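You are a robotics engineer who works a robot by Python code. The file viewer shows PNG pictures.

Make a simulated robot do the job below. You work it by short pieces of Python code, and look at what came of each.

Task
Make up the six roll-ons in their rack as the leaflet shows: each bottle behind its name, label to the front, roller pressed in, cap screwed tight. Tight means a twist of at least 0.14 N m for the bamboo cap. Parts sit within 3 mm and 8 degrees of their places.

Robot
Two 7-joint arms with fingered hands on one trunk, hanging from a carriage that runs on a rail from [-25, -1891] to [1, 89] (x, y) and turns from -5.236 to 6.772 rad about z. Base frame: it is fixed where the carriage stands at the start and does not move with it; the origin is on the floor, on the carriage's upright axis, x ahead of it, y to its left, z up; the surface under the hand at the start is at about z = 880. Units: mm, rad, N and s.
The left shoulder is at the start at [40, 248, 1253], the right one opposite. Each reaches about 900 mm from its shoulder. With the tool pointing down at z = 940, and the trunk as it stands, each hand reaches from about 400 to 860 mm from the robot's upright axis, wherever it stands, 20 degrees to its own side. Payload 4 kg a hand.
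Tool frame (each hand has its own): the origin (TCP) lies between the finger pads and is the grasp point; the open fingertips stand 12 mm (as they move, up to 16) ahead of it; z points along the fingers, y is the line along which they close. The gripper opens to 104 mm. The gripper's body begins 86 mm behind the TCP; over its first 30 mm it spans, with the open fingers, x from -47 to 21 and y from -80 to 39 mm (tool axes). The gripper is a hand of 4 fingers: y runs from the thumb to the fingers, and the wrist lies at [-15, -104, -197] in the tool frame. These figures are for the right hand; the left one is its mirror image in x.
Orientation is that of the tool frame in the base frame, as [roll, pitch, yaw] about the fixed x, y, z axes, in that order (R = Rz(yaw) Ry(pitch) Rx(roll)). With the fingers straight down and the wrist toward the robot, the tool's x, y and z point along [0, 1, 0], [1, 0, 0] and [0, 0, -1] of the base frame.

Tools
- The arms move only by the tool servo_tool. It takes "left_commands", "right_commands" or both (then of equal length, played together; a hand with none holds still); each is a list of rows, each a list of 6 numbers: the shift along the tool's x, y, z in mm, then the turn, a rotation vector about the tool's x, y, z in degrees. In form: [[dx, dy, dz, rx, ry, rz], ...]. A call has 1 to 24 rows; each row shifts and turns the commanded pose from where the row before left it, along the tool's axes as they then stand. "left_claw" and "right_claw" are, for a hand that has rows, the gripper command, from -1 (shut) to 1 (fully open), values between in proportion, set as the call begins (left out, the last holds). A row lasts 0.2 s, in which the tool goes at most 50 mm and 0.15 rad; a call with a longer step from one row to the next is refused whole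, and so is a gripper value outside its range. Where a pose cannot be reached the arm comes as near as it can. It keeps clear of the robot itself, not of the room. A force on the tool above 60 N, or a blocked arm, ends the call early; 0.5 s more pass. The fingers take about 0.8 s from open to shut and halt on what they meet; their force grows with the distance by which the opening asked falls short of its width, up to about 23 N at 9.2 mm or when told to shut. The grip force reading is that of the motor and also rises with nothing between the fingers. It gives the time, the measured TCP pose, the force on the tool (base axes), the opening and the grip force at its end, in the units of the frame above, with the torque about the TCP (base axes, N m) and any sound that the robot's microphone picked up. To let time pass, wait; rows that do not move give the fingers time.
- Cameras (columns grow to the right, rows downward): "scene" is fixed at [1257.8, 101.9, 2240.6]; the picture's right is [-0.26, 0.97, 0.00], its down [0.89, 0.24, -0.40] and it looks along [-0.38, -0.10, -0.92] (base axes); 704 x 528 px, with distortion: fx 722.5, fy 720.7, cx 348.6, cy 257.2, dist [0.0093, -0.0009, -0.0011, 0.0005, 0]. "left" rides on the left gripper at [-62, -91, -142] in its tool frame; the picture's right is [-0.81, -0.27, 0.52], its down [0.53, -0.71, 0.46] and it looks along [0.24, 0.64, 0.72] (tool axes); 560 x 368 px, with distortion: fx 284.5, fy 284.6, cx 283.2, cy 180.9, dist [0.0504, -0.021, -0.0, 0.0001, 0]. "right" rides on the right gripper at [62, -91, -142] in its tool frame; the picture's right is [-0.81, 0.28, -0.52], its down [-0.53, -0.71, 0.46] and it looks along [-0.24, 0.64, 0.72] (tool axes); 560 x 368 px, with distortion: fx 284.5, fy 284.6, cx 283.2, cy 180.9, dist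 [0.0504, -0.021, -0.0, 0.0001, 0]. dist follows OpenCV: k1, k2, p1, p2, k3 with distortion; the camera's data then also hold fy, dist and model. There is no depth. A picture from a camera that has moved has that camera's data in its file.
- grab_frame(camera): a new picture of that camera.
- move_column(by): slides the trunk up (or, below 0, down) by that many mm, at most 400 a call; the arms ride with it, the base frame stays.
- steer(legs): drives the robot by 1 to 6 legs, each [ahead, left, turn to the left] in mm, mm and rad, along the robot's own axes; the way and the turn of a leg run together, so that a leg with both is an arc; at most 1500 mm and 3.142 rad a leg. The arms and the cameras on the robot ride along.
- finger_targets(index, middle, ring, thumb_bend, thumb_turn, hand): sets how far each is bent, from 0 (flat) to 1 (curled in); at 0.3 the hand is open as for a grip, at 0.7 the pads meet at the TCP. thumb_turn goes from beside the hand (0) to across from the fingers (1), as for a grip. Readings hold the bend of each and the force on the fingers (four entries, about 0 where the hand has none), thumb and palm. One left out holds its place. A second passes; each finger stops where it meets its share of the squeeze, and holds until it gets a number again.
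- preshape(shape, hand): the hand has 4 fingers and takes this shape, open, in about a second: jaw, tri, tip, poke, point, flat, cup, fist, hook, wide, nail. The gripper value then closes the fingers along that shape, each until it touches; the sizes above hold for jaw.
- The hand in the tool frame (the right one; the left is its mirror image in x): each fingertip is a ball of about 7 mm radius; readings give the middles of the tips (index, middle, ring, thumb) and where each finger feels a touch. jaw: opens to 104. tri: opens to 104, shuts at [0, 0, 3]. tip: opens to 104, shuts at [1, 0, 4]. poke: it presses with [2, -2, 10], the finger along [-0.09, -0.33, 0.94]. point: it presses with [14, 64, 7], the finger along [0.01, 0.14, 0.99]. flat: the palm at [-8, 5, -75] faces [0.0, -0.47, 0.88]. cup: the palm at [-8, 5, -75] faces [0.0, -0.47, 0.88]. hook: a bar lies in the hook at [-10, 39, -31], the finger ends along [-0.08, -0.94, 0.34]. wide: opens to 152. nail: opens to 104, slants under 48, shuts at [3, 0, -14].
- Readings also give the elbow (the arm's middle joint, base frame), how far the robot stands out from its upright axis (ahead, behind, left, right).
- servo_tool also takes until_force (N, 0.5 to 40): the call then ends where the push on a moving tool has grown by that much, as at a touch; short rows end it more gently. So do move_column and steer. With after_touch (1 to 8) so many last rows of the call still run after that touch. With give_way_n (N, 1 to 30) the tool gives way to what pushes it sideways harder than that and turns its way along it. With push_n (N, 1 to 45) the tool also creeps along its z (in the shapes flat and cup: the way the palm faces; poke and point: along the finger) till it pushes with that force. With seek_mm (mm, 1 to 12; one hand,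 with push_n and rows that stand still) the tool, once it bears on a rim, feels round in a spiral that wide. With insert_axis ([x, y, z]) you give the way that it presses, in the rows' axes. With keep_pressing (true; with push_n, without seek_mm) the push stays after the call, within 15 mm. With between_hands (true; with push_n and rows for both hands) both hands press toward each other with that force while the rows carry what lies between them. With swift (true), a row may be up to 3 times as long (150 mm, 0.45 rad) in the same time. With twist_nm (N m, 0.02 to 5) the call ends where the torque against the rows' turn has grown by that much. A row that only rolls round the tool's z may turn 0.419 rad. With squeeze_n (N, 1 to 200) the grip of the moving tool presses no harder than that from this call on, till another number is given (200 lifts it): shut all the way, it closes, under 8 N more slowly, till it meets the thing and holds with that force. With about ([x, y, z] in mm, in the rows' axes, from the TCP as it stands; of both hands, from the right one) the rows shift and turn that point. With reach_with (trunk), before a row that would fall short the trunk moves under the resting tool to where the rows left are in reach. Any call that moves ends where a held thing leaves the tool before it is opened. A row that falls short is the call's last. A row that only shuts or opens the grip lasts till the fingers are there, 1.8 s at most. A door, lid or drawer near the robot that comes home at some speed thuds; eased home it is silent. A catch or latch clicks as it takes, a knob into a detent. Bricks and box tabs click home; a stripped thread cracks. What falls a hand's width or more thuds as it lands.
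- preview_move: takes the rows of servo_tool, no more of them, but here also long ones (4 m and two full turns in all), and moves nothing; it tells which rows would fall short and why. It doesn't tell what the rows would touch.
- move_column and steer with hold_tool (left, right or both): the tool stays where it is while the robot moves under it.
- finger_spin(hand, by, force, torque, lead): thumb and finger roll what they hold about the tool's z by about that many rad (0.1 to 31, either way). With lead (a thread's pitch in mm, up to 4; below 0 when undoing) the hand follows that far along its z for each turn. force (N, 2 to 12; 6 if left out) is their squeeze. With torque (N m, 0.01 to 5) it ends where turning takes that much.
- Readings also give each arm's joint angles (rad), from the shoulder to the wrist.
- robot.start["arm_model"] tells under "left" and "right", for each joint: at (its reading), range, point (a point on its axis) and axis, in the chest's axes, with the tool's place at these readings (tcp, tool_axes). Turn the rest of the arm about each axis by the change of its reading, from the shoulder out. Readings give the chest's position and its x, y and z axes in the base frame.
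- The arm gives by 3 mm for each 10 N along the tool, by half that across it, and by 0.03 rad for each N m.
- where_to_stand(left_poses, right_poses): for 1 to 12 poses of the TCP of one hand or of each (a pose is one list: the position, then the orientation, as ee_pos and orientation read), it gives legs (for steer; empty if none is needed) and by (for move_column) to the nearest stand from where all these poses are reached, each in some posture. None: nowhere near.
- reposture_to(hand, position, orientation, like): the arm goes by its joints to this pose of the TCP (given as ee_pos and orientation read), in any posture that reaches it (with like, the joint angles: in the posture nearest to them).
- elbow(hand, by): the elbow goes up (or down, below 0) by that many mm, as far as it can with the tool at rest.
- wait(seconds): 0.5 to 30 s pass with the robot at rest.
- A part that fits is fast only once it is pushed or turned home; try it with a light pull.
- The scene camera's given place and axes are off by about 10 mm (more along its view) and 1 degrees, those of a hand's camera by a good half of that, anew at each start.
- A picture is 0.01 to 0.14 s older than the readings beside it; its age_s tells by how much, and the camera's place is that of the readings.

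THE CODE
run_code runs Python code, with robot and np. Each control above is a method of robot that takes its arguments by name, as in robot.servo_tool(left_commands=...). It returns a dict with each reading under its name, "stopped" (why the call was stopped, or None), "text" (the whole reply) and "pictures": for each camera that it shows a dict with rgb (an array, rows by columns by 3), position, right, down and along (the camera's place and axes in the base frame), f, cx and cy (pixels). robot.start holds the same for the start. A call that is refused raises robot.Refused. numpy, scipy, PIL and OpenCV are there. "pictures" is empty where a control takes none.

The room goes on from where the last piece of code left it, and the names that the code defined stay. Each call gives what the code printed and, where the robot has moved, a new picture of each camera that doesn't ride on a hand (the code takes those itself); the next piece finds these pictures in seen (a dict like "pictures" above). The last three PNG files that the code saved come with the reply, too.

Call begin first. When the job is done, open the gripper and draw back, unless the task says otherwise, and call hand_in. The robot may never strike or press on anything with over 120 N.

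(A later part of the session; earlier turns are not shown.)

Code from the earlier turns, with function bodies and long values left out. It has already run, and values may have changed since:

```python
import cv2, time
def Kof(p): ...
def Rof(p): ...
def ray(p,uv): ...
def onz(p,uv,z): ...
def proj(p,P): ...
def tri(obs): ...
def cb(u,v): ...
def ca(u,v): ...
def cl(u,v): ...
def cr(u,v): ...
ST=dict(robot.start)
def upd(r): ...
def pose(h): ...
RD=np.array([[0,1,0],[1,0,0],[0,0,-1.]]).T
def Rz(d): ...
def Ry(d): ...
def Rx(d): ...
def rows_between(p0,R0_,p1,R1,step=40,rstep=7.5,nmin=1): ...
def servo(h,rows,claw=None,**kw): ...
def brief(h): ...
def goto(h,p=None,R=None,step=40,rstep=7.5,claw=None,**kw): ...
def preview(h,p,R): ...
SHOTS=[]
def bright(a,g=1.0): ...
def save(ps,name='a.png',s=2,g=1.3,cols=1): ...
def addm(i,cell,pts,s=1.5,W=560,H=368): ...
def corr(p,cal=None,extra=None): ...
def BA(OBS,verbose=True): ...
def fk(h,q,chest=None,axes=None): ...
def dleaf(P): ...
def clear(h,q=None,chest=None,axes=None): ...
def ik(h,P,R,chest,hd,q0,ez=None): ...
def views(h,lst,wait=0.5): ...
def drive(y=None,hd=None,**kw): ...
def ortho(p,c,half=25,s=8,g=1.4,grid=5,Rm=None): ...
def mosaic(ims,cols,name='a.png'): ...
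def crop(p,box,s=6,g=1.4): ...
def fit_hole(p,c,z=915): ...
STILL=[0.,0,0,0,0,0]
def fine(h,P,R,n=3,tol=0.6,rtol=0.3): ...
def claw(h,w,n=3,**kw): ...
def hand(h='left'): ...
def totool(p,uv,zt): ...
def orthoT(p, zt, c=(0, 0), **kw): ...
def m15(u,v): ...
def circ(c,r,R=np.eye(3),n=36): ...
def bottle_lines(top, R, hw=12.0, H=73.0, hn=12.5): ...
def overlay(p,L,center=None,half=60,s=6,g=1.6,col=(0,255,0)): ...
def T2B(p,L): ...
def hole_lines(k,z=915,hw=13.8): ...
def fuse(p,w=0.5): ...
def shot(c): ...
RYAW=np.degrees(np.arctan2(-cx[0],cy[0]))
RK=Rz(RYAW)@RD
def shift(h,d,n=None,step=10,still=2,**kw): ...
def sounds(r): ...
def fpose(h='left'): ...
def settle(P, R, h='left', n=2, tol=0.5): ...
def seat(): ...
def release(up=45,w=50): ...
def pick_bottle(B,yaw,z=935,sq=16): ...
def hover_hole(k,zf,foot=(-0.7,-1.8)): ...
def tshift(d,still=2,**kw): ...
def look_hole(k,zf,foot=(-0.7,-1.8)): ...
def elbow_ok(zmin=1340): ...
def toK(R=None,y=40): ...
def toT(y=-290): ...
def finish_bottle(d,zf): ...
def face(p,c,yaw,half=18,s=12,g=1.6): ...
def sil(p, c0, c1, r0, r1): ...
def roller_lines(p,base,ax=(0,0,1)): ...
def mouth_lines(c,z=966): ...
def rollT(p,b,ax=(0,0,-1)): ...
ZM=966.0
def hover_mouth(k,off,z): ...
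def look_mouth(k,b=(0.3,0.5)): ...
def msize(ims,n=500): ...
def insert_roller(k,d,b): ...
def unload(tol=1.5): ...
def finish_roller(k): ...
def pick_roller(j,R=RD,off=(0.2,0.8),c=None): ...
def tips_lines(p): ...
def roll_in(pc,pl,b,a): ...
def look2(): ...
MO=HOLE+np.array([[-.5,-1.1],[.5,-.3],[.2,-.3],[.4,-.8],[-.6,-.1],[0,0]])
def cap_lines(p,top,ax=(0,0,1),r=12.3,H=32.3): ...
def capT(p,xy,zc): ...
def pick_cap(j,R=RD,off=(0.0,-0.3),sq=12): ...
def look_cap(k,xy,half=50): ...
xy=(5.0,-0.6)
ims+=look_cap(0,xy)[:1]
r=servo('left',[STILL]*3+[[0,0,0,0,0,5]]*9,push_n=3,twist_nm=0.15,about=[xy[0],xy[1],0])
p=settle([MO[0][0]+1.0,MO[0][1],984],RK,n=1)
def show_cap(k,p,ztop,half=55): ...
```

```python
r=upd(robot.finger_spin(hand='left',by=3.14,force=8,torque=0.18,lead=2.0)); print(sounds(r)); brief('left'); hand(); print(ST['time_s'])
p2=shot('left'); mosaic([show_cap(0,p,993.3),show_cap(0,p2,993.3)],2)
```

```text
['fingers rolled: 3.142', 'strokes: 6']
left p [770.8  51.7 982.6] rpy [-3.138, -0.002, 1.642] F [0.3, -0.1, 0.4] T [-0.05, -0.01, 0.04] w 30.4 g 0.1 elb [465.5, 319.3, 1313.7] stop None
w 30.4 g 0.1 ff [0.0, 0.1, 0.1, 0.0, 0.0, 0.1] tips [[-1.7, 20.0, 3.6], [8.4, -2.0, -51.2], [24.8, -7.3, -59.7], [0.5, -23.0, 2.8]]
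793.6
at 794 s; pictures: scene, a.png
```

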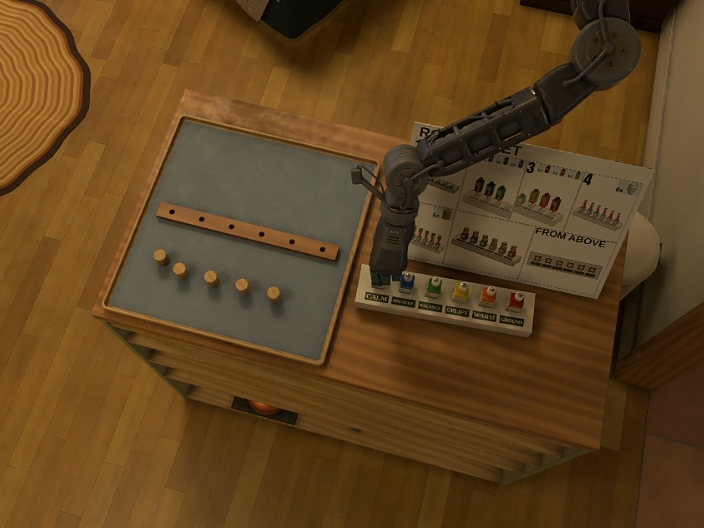

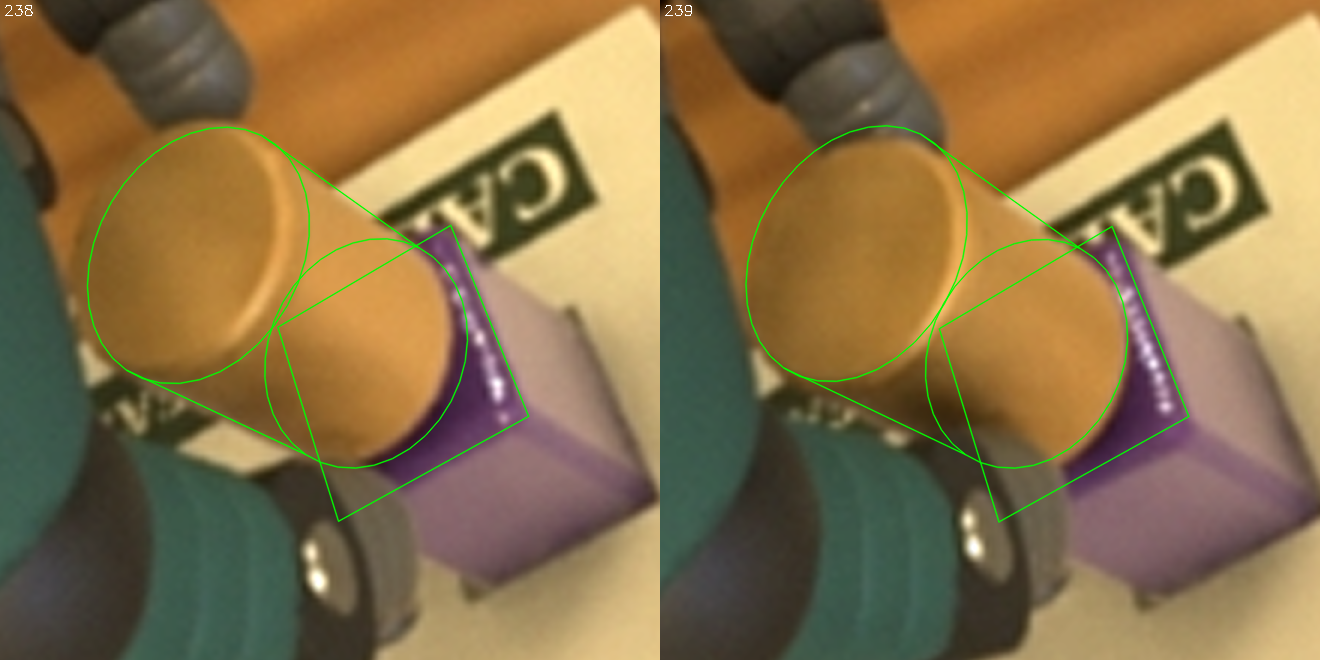

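```python
r=upd(robot.finger_spin(hand='left',by=9.0,force=8,torque=0.18,lead=3.0)); print(sounds(r),r['stopped']); brief('left'); hand(); print(ST['time_s'])
p3=shot('left'); mosaic([show_cap(0,p2,993.3),show_cap(0,p3,988)],2)
```

```text
['fingers rolled: 9.023', 'strokes: 14'] None
left p [771.4  52.5 978.4] rpy [-3.138, -0.002, 1.642] F [0.3, -0.2, -0.6] T [-0.01, 0.05, -0.01] w 30.1 g 0.0 elb [467.1, 314.0, 1310.2] stop None
w 30.1 g 0.0 ff [0.0, 0.1, 0.0, 0.0, 0.1, 0.1] tips [[-0.5, 20.5, 3.5], [8.4, -2.0, -51.2], [25.1, -6.0, -58.3], [-0.3, -22.6, 3.5]]
824.2
at 824 s; pictures: scene, a.png
```

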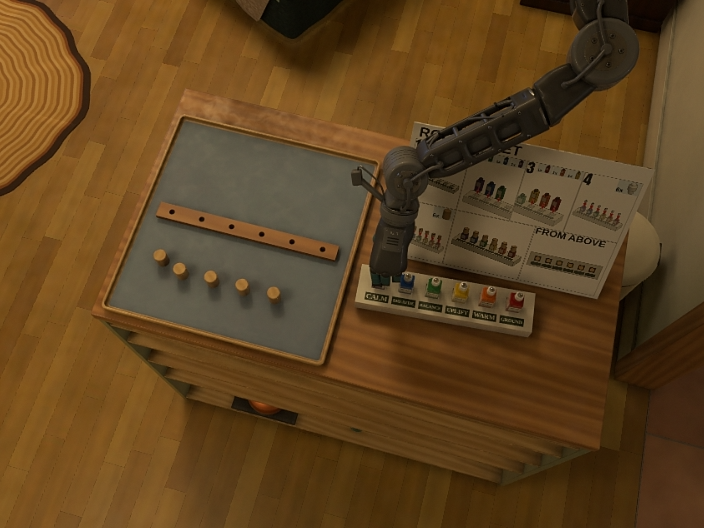

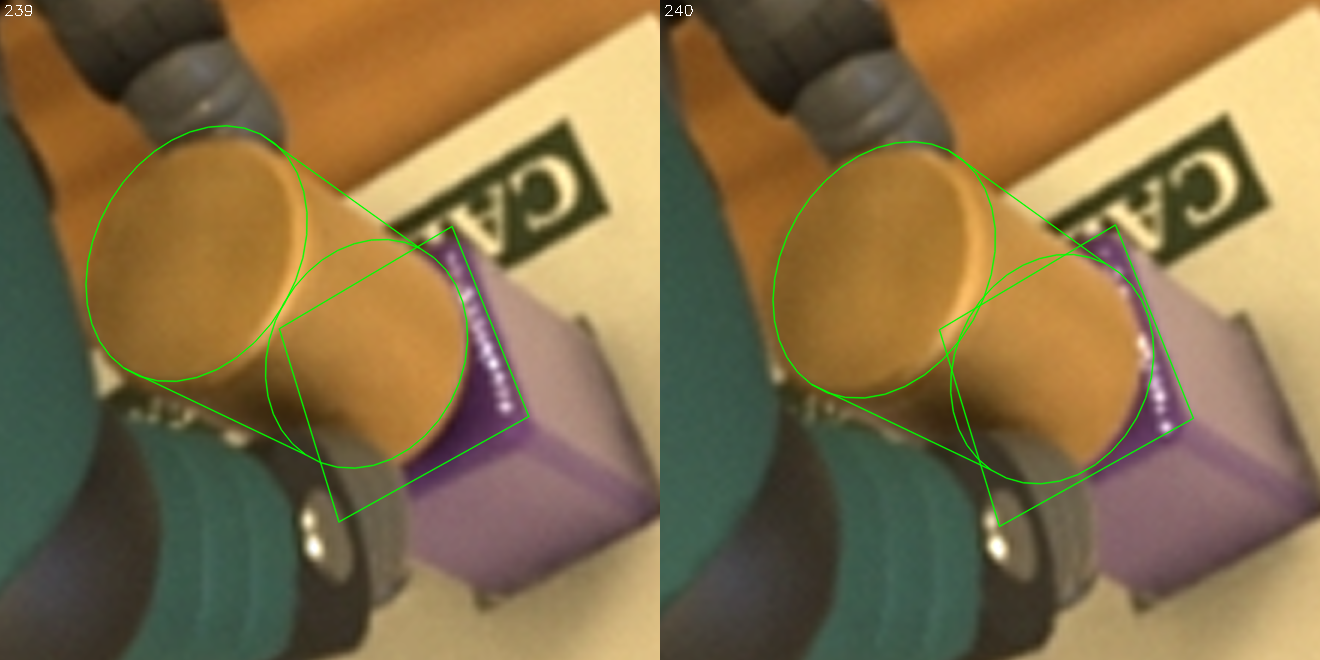

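```python
r=upd(robot.finger_spin(hand='left',by=3.5,force=8,torque=0.18,lead=2.0)); print(sounds(r),r['stopped']); brief('left'); hand(); print(ST['time_s'])
p4=shot('left'); mosaic([show_cap(0,p3,988),show_cap(0,p4,988)],2)
```

```text
['fingers rolled: 3.299', 'strokes: 6', 'stopped: the twist at the wrist rose to the torque asked for'] the twist at the wrist rose to the torque asked for
left p [771.1  52.7 977. ] rpy [-3.136, 0.002, 1.632] F [0.6, 0.6, 0.3] T [0.0, 0.01, 0.01] w 42.7 g 0.1 elb [463.4, 319.3, 1310.4] stop the twist at the wrist rose to the torque asked for
w 42.7 g 0.1 ff [0.0, 0.1, 0.0, 0.0, 0.0, 0.1] tips [[-0.3, 27.7, 4.4], [8.7, -3.7, -46.7], [25.5, -7.1, -54.9], [-0.2, -28.9, 3.5]]
850.2
at 850 s; pictures: scene, a.png
```

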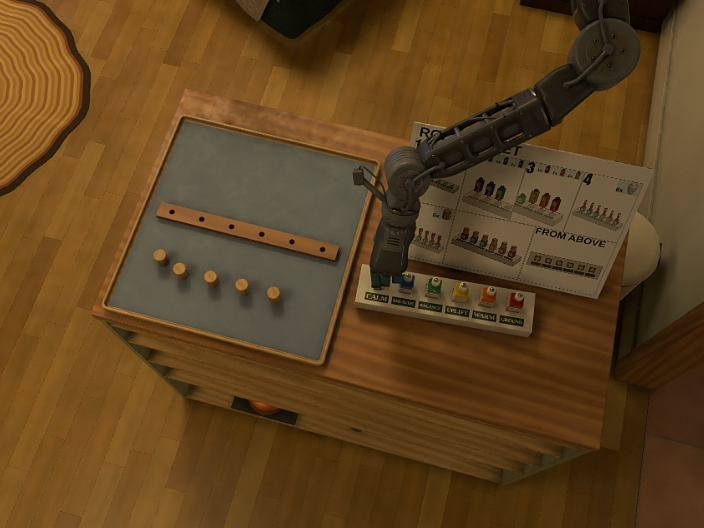

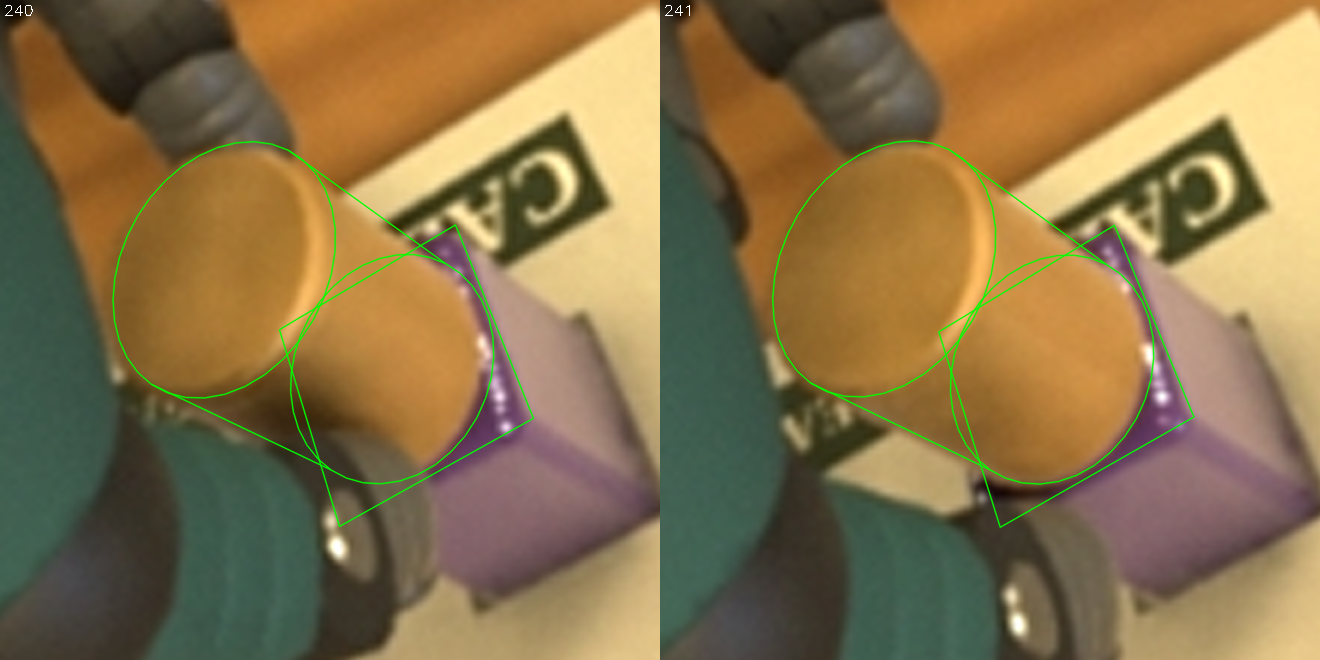

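```python
def tq(n=4):
    v=[]
    for i in range(n):
        upd(robot.wait(seconds=0.5)); v.append(ST['left_wrist_torque']+ST['left_ft_force'])
    return np.mean(v,0)
t0=tq(); print('zero',t0)
claw('left',0,n=7,squeeze_n=18); hand(); print(tq(2))
tot=0
for i in range(14):
    r=servo('left',[[0,0,0,0,0,0.75]]*2+[STILL]); tot+=1.5; t=tq(2); print(tot,t,ST['left_orientation'][2],ST['left_finger forces'],[s for s in sounds(r) if 'joints' not in s])
    if t[2]>0.17: break
print(tq(4))
p5=shot('left'); mosaic([show_cap(0,p4,988),show_cap(0,p5,988)],2)
```

```text
zero [ 0.01  0.    0.01 -0.07  0.25 -0.45]
w 5.3 g 18.1 ff [2.7, 0.1, 0.0, 0.0, 0.0, 0.0] tips [[-3.7, -3.0, -0.5], [8.2, -3.2, -59.4], [24.2, -4.7, -65.6], [4.1, -7.6, 0.8]]
[ 0.04  0.02  0.04 -3.1  -6.95  1.8 ]
1.5 [ 0.06  0.03  0.03 -3.65 -7.6   1.75] 1.598 [0.1, 0.1, 0.1, 0.0, 0.0, 0.1] []
3.0 [ 0.01  0.01  0.02 -4.3  -7.75  2.9 ] 1.578 [0.1, 0.0, 0.1, 0.1, 0.0, 0.0] []
4.5 [ 0.01 -0.01  0.05 -4.4  -7.15  2.85] 1.545 [0.0, 0.0, 0.0, 0.1, 0.1, 0.0] []
6.0 [ 0.03  0.01  0.03 -6.2  -5.75  3.6 ] 1.523 [0.0, 0.0, 0.1, 0.1, 0.1, 0.0] []
7.5 [ 0.01 -0.01  0.03 -5.2  -6.65  1.9 ] 1.494 [0.2, 0.0, 0.0, 0.0, 0.0, 0.0] []
9.0 [ 0.02  0.    0.03 -5.7  -6.15  2.95] 1.466 [0.2, 0.0, 0.1, 0.0, 0.1, 0.0] []
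10.5 [ 0.01 -0.02  0.03 -2.95 -7.25  0.  ] 1.443 [0.1, 0.0, 0.0, 0.0, 0.0, 0.0] []
12.0 [-0.03  0.01  0.08 -2.3  -7.6  -0.05] 1.415 [0.2, 0.0, 0.1, 0.0, 0.1, 0.0] []
13.5 [ 0.01  0.01  0.04 -3.3  -7.1   1.65] 1.391 [0.1, 0.0, 0.1, 0.0, 0.1, 0.0] []
15.0 [ 0.01  0.05  0.08 -2.7  -6.9  -0.2 ] 1.365 [0.1, 0.0, 0.1, 0.0, 0.0, 0.0] []
16.5 [ 0.03  0.04  0.07 -4.5  -6.    2.15] 1.336 [0.0, 0.0, 0.0, 0.0, 0.0, 0.1] []
18.0 [ 0.    0.03  0.08 -3.6  -7.1   0.1 ] 1.312 [0.0, 0.1, 0.0, 0.2, 0.1, 0.1] []
19.5 [-0.01  0.02  0.04 -2.5  -2.35 -1.65] 1.288 [0.0, 0.0, 0.1, 0.0, 0.0, 0.0] ['stopped in row 3 (left hand): the held thing left the tool; the commanded pose is now the measured one']
21.0 [ 0.03  0.04  0.08 -3.6  -2.55  2.  ] 1.266 [0.1, 0.0, 0.1, 0.1, 0.0, 0.0] []
[ 0.02  0.05  0.08 -4.47 -3.12  1.12]
at 884 s; pictures: scene, a.png
```

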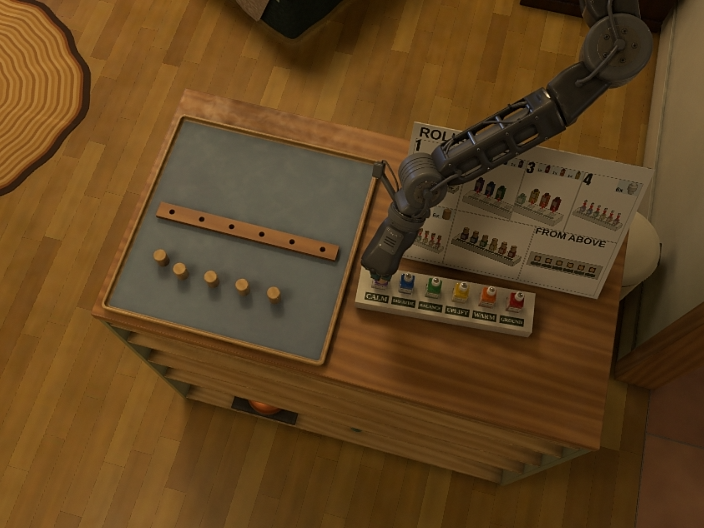

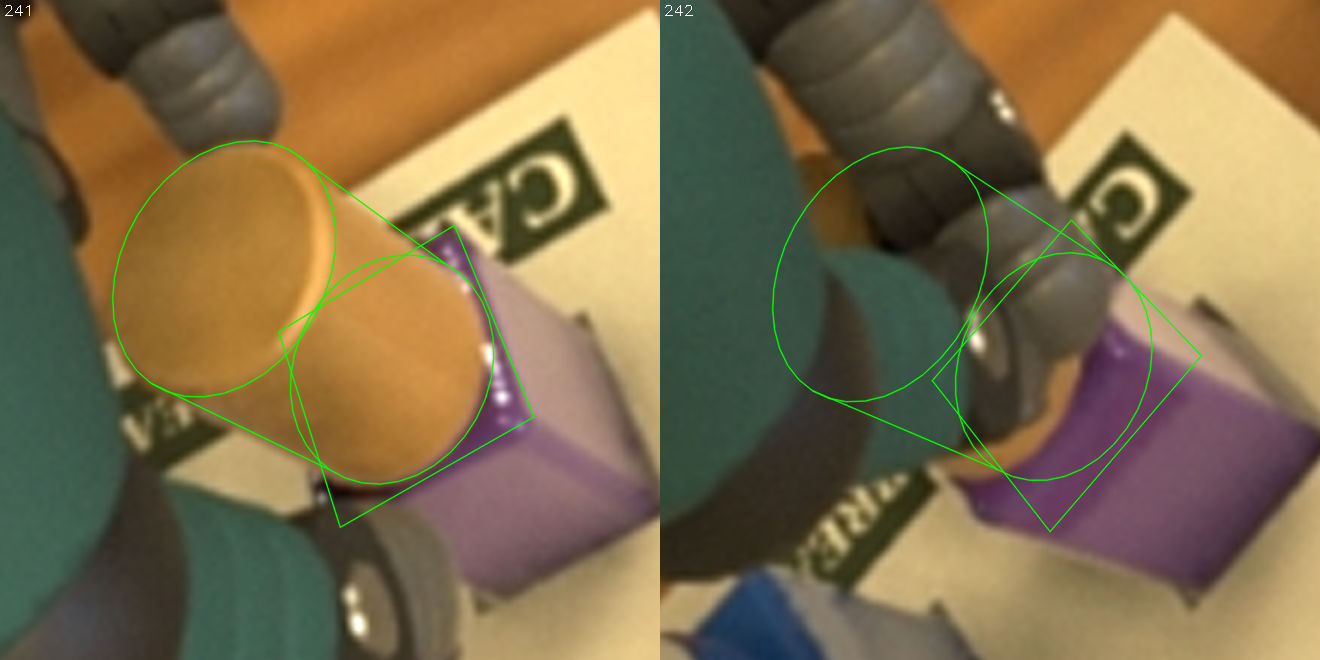

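```python
for w in (10,17,24,31,38,46):
    r=claw('left',w,n=3); print(w,ST['left_gripper_width'],ST['left_ft_force'],[s for s in sounds(r) if 'joints' not in s])
upd(robot.wait(seconds=1)); p6=shot('left')
shift('left',[0,0,40],step=6,until_force=3); goto('left',[790,100,1030],RK); upd(robot.wait(seconds=0.5)); p7=shot('left')
mosaic([show_cap(0,p6,988),overlay(p7,cap_lines(p7,[*MO[0],988])+hole_lines(0)+hole_lines(1),center=[*MO[0],940],half=55,s=6)],2); save(p7,'b.png')
```

```text
10 8.2 [-0.4, -0.3, -0.1] []
17 16.7 [1.0, -0.7, -0.3] []
24 24.3 [-0.7, 0.8, 0.0] []
31 30.4 [-0.5, 0.6, 0.2] []
38 38.0 [0.2, 0.4, 0.3] []
46 44.3 [0.8, 1.0, 0.6] []
at 897 s; pictures: scene, a.png, b.png
```

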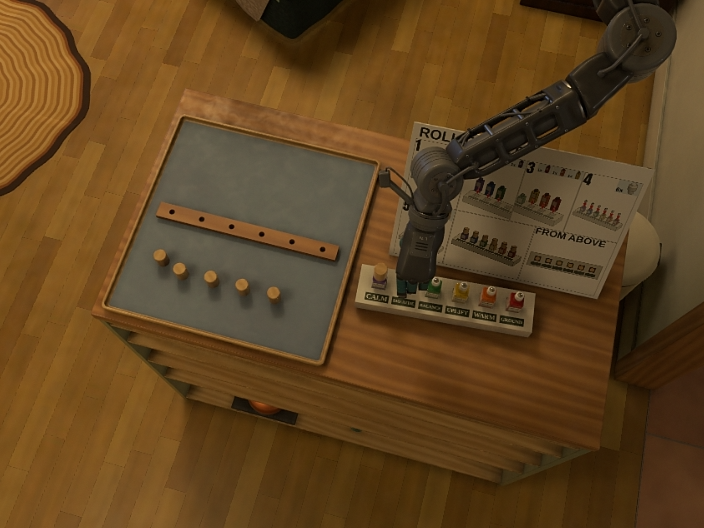

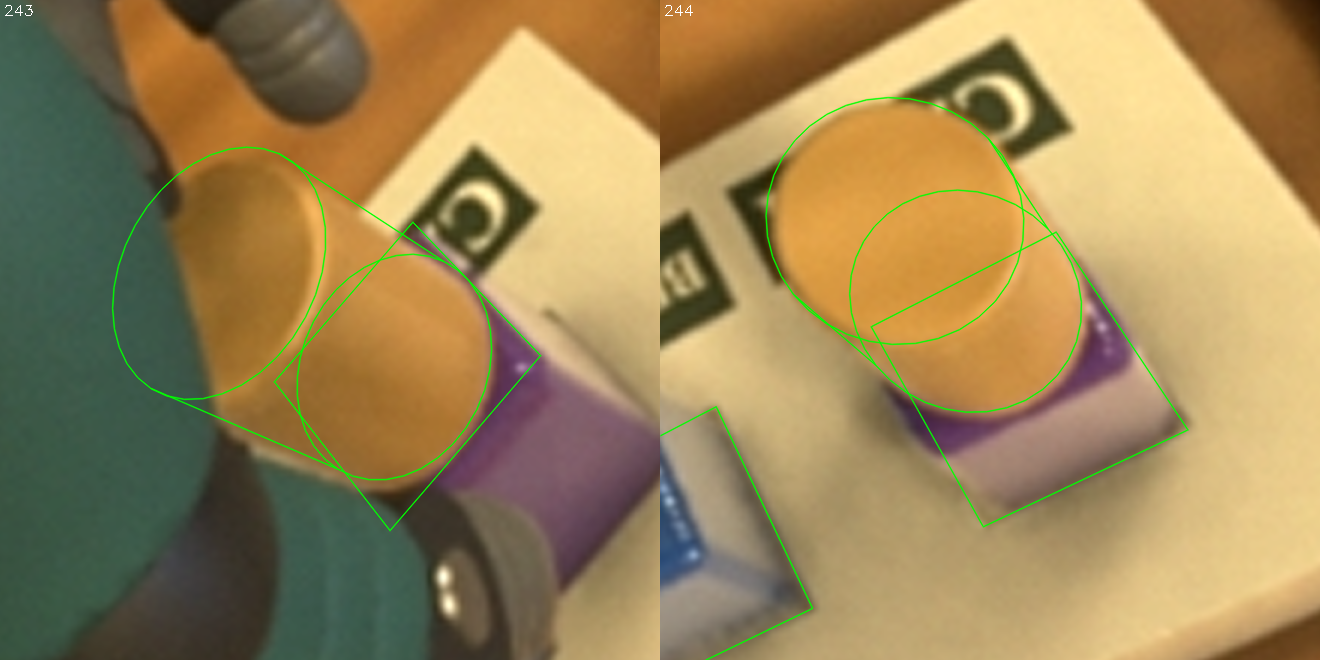

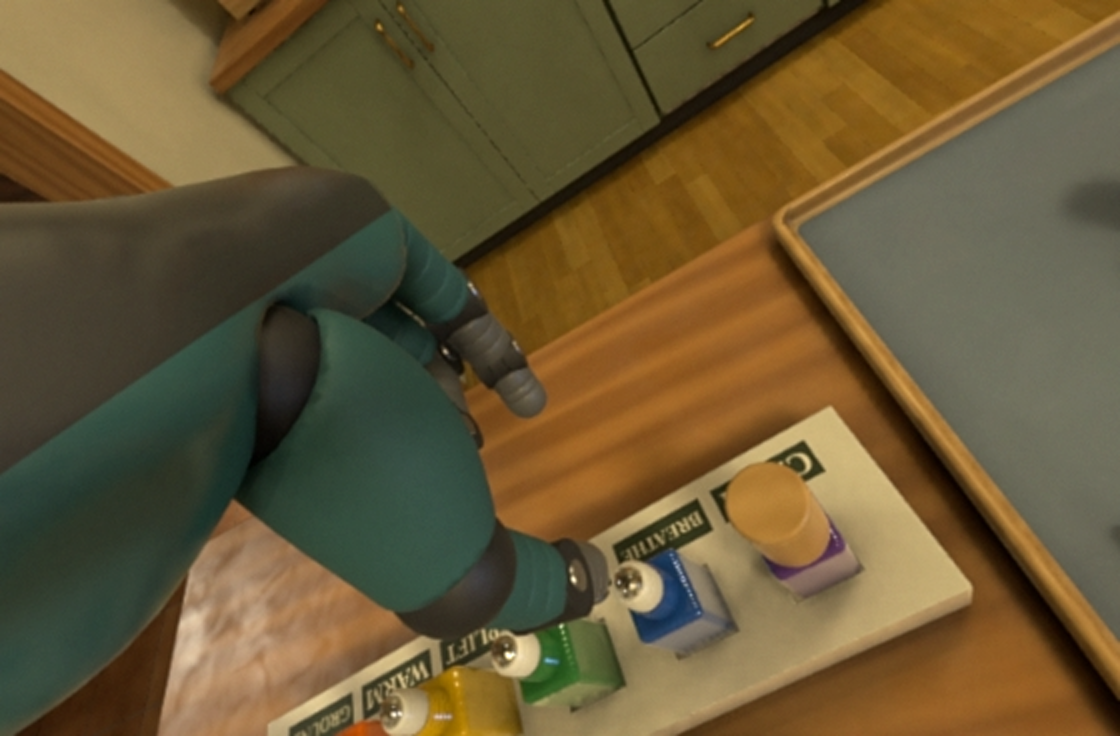

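```python
from scipy.ndimage import map_coordinates
def edge_score(p,pts,tans,cache={}):
    if p['id'] not in cache:
        g=cv2.GaussianBlur(p['rgb'].astype(np.float32),(0,0),0.7)
        cache[p['id']]=(cv2.Sobel(g,cv2.CV_32F,1,0,ksize=3)/8,cv2.Sobel(g,cv2.CV_32F,0,1,ksize=3)/8)
    gx,gy=cache[p['id']]; q=corr(p)
    uv=proj(q,pts); t=proj(q,pts+0.3*tans)-uv; t/=np.linalg.norm(t,axis=1)[:,None]+1e-9
    s=0
    for c in range(3):
        a=map_coordinates(gx[...,c],[uv[:,1],uv[:,0]],order=1); b=map_coordinates(gy[...,c],[uv[:,1],uv[:,0]],order=1)
        s=s+(a*t[:,1]-b*t[:,0])**2
    return np.sqrt(np.minimum(np.sqrt(s),14))
def cap_pts(p,top,r=12.2,H=32.3,ax=np.array([0,0,1.])):
    top=np.array(top,float); v=corr(p)['position']-top; n=np.cross(ax,v); n/=np.linalg.norm(n); m=np.cross(n,ax)  # m toward the camera
    P=[];T=[]
    for a in np.linspace(0,np.pi,26):
        d=np.cos(a)*n-np.sin(a)*m; t=-np.sin(a)*n-np.cos(a)*m
        P.append(top-0.4*ax+(r-0.2)*d);T.append(t); P.append(top-H*ax-r*d);T.append(t)
    for s in np.linspace(2,H-2,12):
        for sg in (1,-1): P.append(top-s*ax+sg*r*n);T.append(ax)
    return np.array(P),np.array(T)
def fit_cap(p,top,rng=4,ax=np.array([0,0,1.])):
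    P,T=cap_pts(p,top,ax=ax); c=np.zeros(2)
    for rg,st in ((rng,0.5),(0.6,0.15)):
        g=np.arange(-rg,rg+1e-6,st); D=np.array([[c[0]+a,c[1]+b,0] for a in g for b in g])
        s=edge_score(p,(P[None]+D[:,None]).reshape(-1,3),np.tile(T,(len(D),1))).reshape(len(D),-1).mean(1); c=D[s.argmax(),:2]
    return np.array(top)+[c[0],c[1],0],s.max()
for x,zt in ((p,993.3),(p3,988),(p4,988),(p6,988),(p7,988)):
    c,s=fit_cap(x,[*MO[0],zt]); print(x['id'],c-[*MO[0],0],round(s,2),x['tR'].T@(c-x['tp']))
def centre_on_cap(k,ztop,R,want=(0,-0.5),ztcp=None,tol=0.6):
    ztcp=ztop-9 if ztcp is None else ztcp
    for i in range(4):
        p=shot('left'); c,s=fit_cap(p,[*MO[k],ztop]); e=p['tR'].T@(c-p['tp']); d=e[:2]-want; print('cap in tool',e,round(s,2))
        if np.abs(d).max()<tol or i==3: return p,c
        servo('left',[[0.4*d[0],0.4*d[1],0.4*(p['tp'][2]-ztcp),0,0,0]]*2+[STILL]*2)
def over_cap(k,ztop,R,want=(0,-0.5)):
    P=np.array([*MO[k],ztop-9])-R@[want[0],want[1],0]
    if np.linalg.norm(pose('left')[0][:2]-P[:2])>10: goto('left',[P[0],P[1],1030],R)
    goto('left',[P[0],P[1],1005],R,step=15); r=goto('left',P,R,step=4,until_force=3); upd(robot.wait(seconds=0.5))
    return centre_on_cap(k,ztop,R,want)
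upd(robot.preshape(shape='tri',hand='left')); claw('left',40,n=5)
p8,c=over_cap(0,988,Rz(20)@RD,want=(0,-0.3))
claw('left',0,n=7,squeeze_n=12); hand(); print(tq(2)); p9=shot('left')
mosaic([overlay(x,cap_lines(x,c),center=[*MO[0],968],half=55,s=6) for x in (p8,p9)],2)
```

```text
238 [  2.     2.15 993.3 ] 3.16 [ 0.74  0.52 -9.15]
240 [  0.8   1.8 988. ] 2.88 [ 0.08 -0.44 -9.7 ]
241 [  0.8    1.15 988.  ] 3.24 [ -0.65   0.31 -10.78]
243 [ -1.    0.5 988. ] 2.69 [  8.95   0.9  -10.76]
244 [ -0.15  -0.8  988.  ] 3.42 [-48.31 -23.17  41.  ]
cap in tool [ 1.12  0.28 -8.82] 3.45
cap in tool [ 1.01  0.1  -8.79] 3.36
cap in tool [-0.31 -1.4  -9.26] 3.34
cap in tool [ -0.92  -1.23 -10.03] 3.36
w 18.2 g 10.6 ff [4.4, 4.7, 0.0, 0.0, 9.6, 0.0] tips [[-9.3, 15.4, 2.5], [9.0, 15.0, 4.7], [24.9, -5.2, -64.9], [-1.1, -16.7, 3.5]]
[-0.01 -0.01 -0.01  0.05  0.5  -0.55]
at 910 s; pictures: scene, a.png
```

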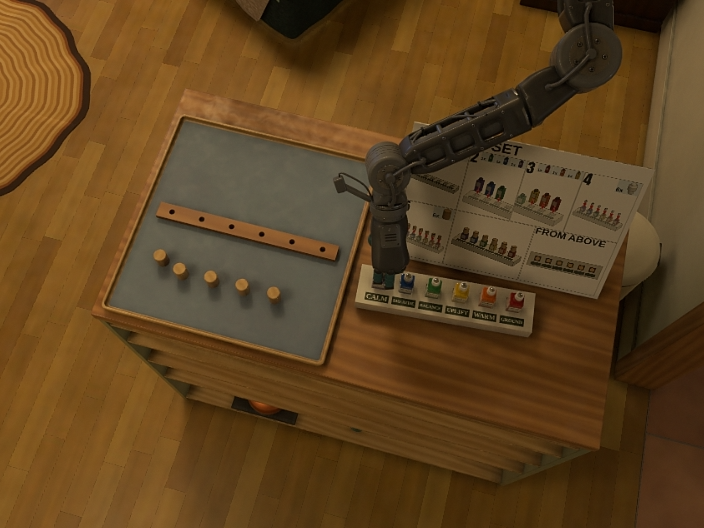

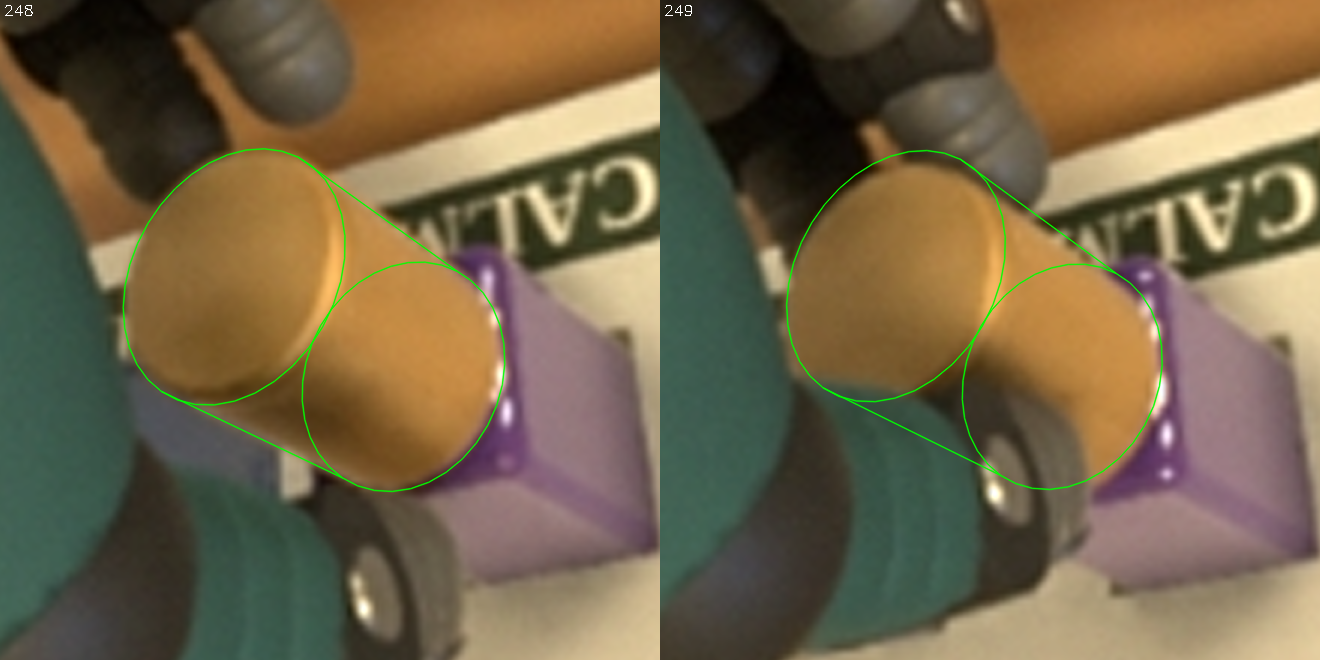

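```python
def twist_test(target=0.18,maxdeg=30,step=2.0,ab=(0,-1.5)):
    tot=0; best=0
    while tot<maxdeg:
        r=servo('left',[[0,0,0,0,0,step/2]]*2+[STILL],about=[ab[0],ab[1],0]); tot+=step; t=tq(2); tips=np.array(ST['left_fingertips'])
        print(tot,t,ST['left_finger forces'],tips[[0,1,3],:2].ravel(),[s for s in sounds(r) if 'joints' not in s]); best=max(best,t[2])
        if np.hypot(t[3],t[4])>4 or ST['left_finger forces'][4]<3 or r['stopped']: print('abort'); return None
        if t[2]>target:
            t=tq(6); print('held',t)
            if t[2]>target-0.015: return t[2]
    return best
tw=twist_test(); p10=shot('left'); mosaic([overlay(x,cap_lines(x,c)+hole_lines(0),center=[*MO[0],960],half=60,s=6) for x in (p9,p10)],2)
```

```text
2.0 [ 0.01  0.    0.01  0.6  -0.1   0.15] [5.4, 6.8, 0.0, 0.0, 11.1, 0.0] [ -9.   15.4   9.   15.   -0.3 -17.7] []
4.0 [-0.01 -0.02  0.05  0.45  0.2   0.15] [5.4, 6.8, 0.0, 0.0, 11.1, 0.1] [ -9.   15.4   9.   15.   -0.3 -17.7] []
6.0 [ 0.01  0.    0.07  0.5   1.6  -1.05] [5.4, 7.7, 0.0, 0.0, 11.3, 0.1] [ -9.   15.4   9.   15.   -0.3 -17.7] []
8.0 [-0.01  0.01  0.14  0.8   1.15 -0.7 ] [5.3, 8.5, 0.1, 0.0, 11.7, 0.1] [ -9.   15.4   9.   15.    0.6 -17.1] []
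10.0 [-0.01  0.01  0.14  1.95  1.25  0.6 ] [5.6, 9.2, 0.0, 0.1, 11.3, 0.0] [ -8.4  15.7   9.   15.    0.6 -17.1] []
12.0 [0.   0.01 0.06 0.   0.75 0.1 ] [6.3, 5.9, 0.1, 0.0, 10.6, 0.1] [ -9.1  14.6   9.3  13.2   1.9 -17.4] []
14.0 [0.   0.01 0.04 0.   0.9  0.3 ] [5.1, 4.6, 0.1, 0.1, 7.8, 0.0] [ -9.5  17.4   8.2  14.   -0.3 -18.1] []
16.0 [ 0.02  0.03  0.02  0.15  0.   -0.1 ] [5.4, 4.3, 0.1, 0.0, 7.9, 0.1] [ -8.   16.    8.3  12.1  -1.3 -18.5] []
18.0 [ 0.02 -0.01  0.04 -0.55  1.2   0.05] [5.4, 4.9, 0.0, 0.0, 8.6, 0.0] [ -8.   16.    7.9  13.2  -1.3 -18.5] []
20.0 [ 0.01  0.    0.07  0.2  -0.35 -0.15] [5.9, 5.5, 0.0, 0.1, 10.4, 0.1] [ -8.9  15.5   9.6  12.5   0.  -16.8] []
22.0 [ 0.01 -0.03  0.1  -0.5   1.4   0.1 ] [5.8, 7.1, 0.0, 0.0, 11.0, 0.1] [ -8.9  15.5   8.8  14.2   0.  -16.8] []
24.0 [0.04 0.   0.12 0.5  2.7  0.2 ] [5.6, 7.8, 0.1, 0.0, 11.2, 0.0] [ -8.9  15.5   8.8  13.   -0.4 -17.8] []
26.0 [ 0.03 -0.01  0.14 -0.1   1.7  -0.1 ] [5.6, 7.8, 0.1, 0.1, 11.3, 0.1] [ -8.9  15.5   8.8  13.   -0.4 -17.8] []
28.0 [ 0.03 -0.04  0.17  0.3   2.35  0.05] [5.4, 8.6, 0.1, 0.0, 11.5, 0.0] [ -8.9  15.5   8.8  13.   -0.4 -17.8] []
30.0 [ 0.02 -0.02  0.12  0.35  2.65  0.5 ] [5.7, 5.3, 0.0, 0.0, 8.1, 0.0] [ -9.5  14.9   9.5  13.4   5.  -16.1] []
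at 939 s; pictures: scene, a.png
```

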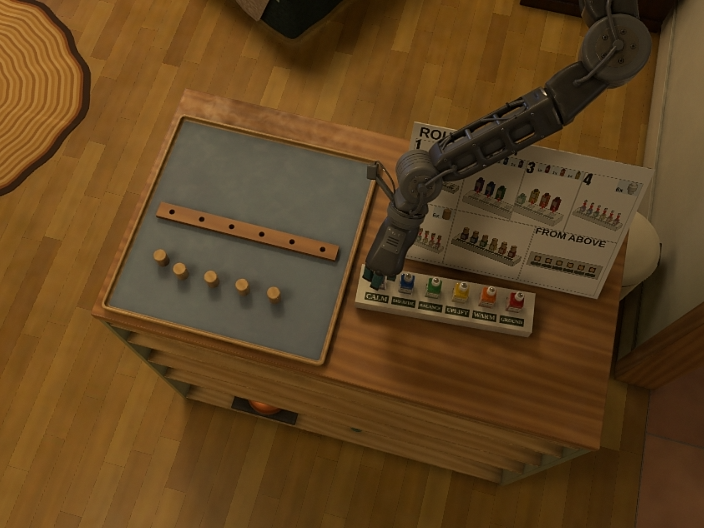

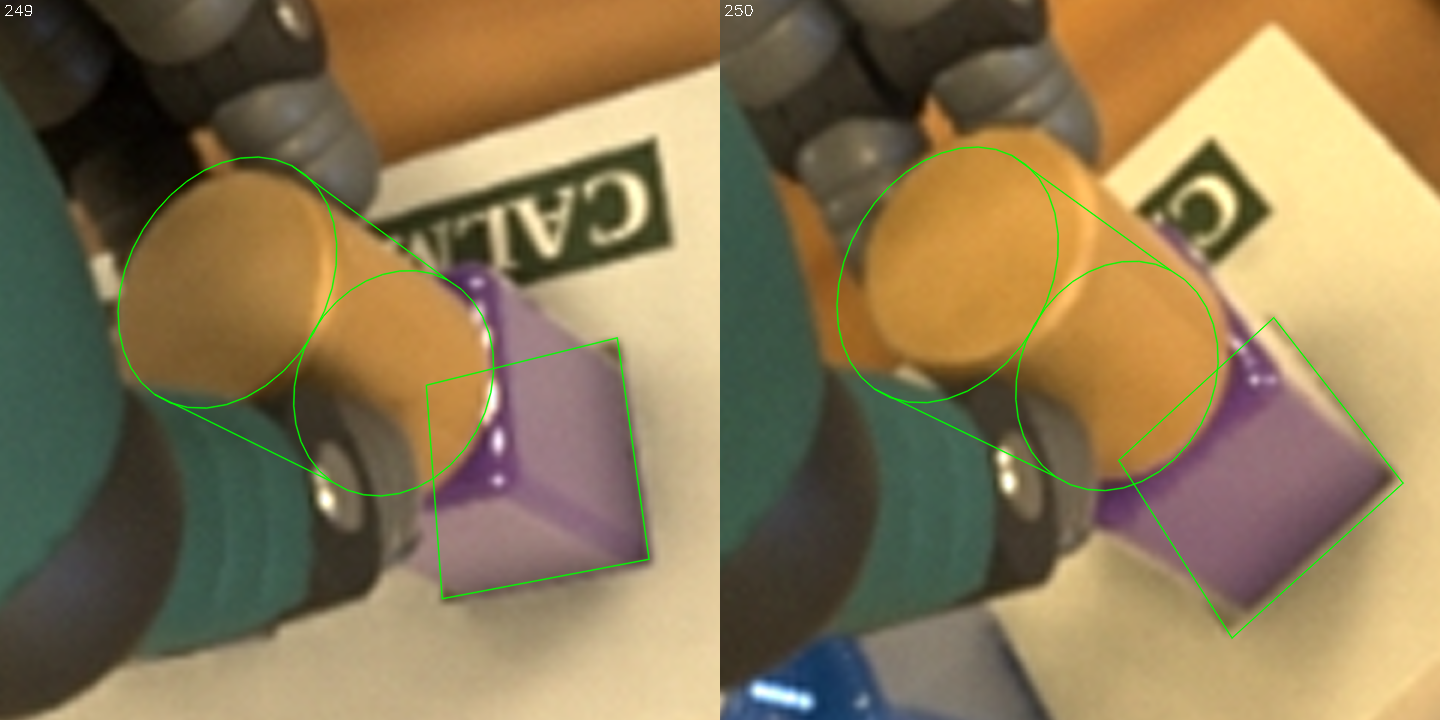

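```python
for w in (24,32,42): claw('left',w,n=3)
goto('left',[MO[0][0],MO[0][1],980],RK,rstep=5); upd(robot.preshape(shape='tip',hand='left')); claw('left',40,n=5)
p,c=centre_on_cap(0,988,RK,want=(-0.3,-1.0)); t0=ST['time_s']
r=upd(robot.finger_spin(hand='left',by=2.0,force=8,torque=0.20,lead=0.5)); print(sounds(r),ST['time_s']-t0); brief('left'); hand()
p2=shot('left'); c2,s=fit_cap(p2,[*MO[0],988]); print(c2-[*MO[0],0])
mosaic([overlay(x,cap_lines(x,cc)+hole_lines(0),center=[*MO[0],960],half=60,s=6) for x,cc in ((p,c),(p2,c2))],2)
```

```text
cap in tool [ 1.03  0.78 -6.91] 3.14
cap in tool [ 1.13 -0.04 -8.  ] 3.16
cap in tool [-0.54 -1.12 -9.08] 3.1
['fingers rolled: 2.007', 'strokes: 6'] 15.5
left p [772.1  52.  980. ] rpy [-3.141, -0.004, 1.637] F [0.1, -0.2, 0.7] T [0.02, 0.0, 0.01] w 31.2 g 0.0 elb [464.5, 315.8, 1307.8] stop None
w 31.2 g 0.0 ff [0.0, 0.0, 0.1, 0.0, 0.1, 0.0] tips [[-1.6, 22.2, 4.2], [9.0, -1.8, -51.7], [24.6, -6.2, -58.4], [0.6, -22.5, 2.6]]
[  0.15   0.65 988.  ]
at 965 s; pictures: scene, a.png
```

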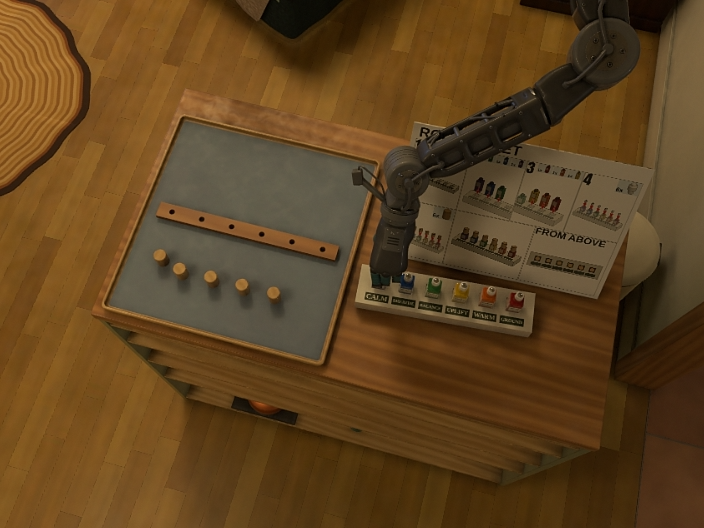

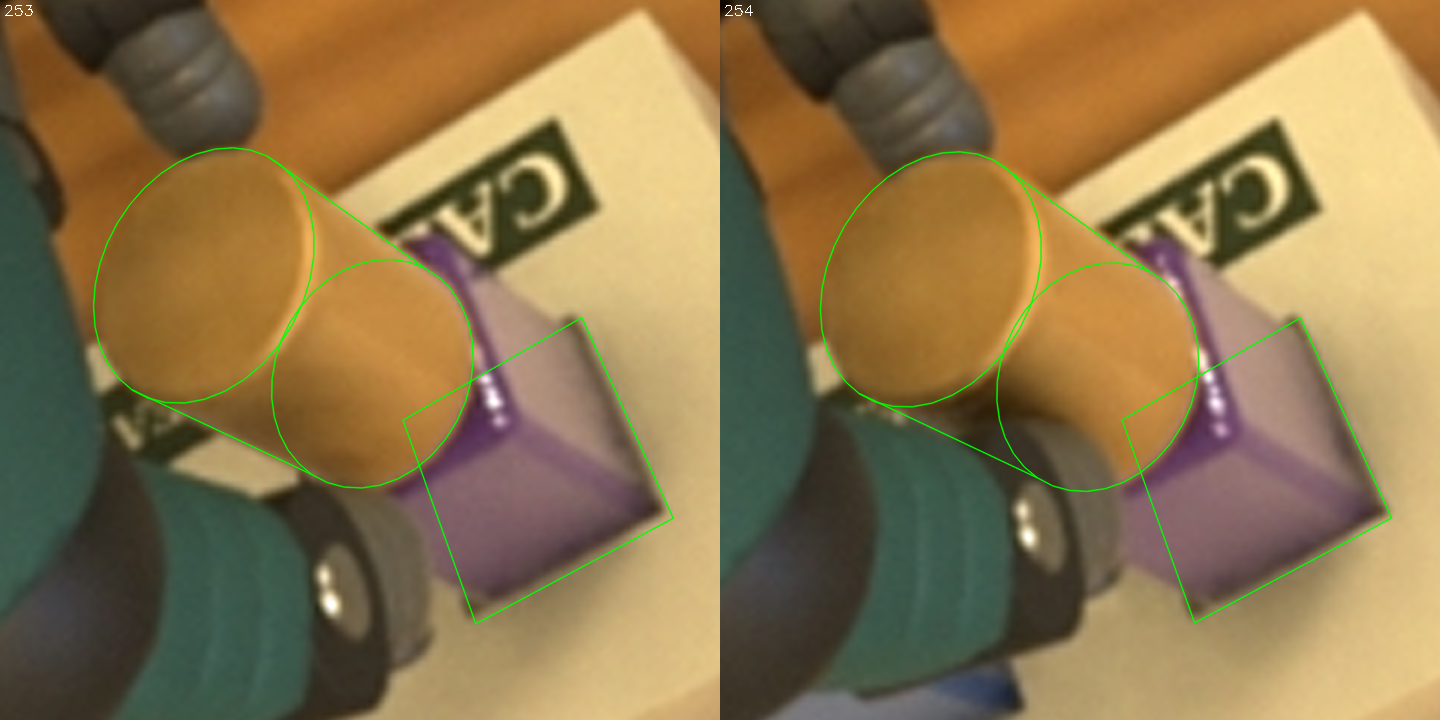

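```python
t0=ST['time_s']
r=upd(robot.finger_spin(hand='left',by=6.0,force=8,torque=0.20,lead=0.1)); print(sounds(r),ST['time_s']-t0); brief('left'); hand()
p3=shot('left'); c3,s=fit_cap(p3,[*MO[0],988]); print(c3-[*MO[0],0])
def unwrap(p,c,g=1.5):
    q=corr(p); a=np.radians(np.linspace(130,300,340)); z=np.linspace(0,32,128); A,Z=np.meshgrid(a,z)
    P=np.stack([c[0]+12.2*np.cos(A),c[1]+12.2*np.sin(A),c[2]-Z],-1); uv=proj(q,P.reshape(-1,3)).reshape(128,340,2).astype(np.float32)
    im=cv2.remap(p['rgb'].astype(np.float32),uv[...,0],uv[...,1],cv2.INTER_CUBIC).sum(2); im=im/cv2.GaussianBlur(im,(0,0),18)
    return cv2.cvtColor(cv2.resize(np.clip(128+(im-1)*1400,0,255).astype(np.uint8),None,fx=2,fy=2),cv2.COLOR_GRAY2RGB)
mosaic([overlay(x,cap_lines(x,cc)+hole_lines(0),center=[*MO[0],960],half=60,s=6) for x,cc in ((p2,c2),(p3,c3))],2)
mosaic([unwrap(x,fit_cap(x,[*MO[0],988])[0]) for x in (SHOTS[240],SHOTS[241],SHOTS[248],p,p2,p3)],1,'b.png')
```

```text
['fingers rolled: 5.952', 'strokes: 10'] 22.700000000000045
left p [771.3  52.1 980.2] rpy [-3.141, -0.004, 1.637] F [-0.5, -0.1, 0.1] T [0.02, 0.02, 0.02] w 29.5 g 0.0 elb [464.5, 315.8, 1307.8] stop None
w 29.5 g 0.0 ff [0.1, 0.0, 0.0, 0.0, 0.1, 0.0] tips [[-1.6, 22.2, 4.2], [7.8, -3.0, -51.4], [25.4, -5.0, -58.6], [0.6, -22.5, 2.6]]
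[ -0.65   1.   988.  ]
at 988 s; pictures: scene, a.png, b.png
```

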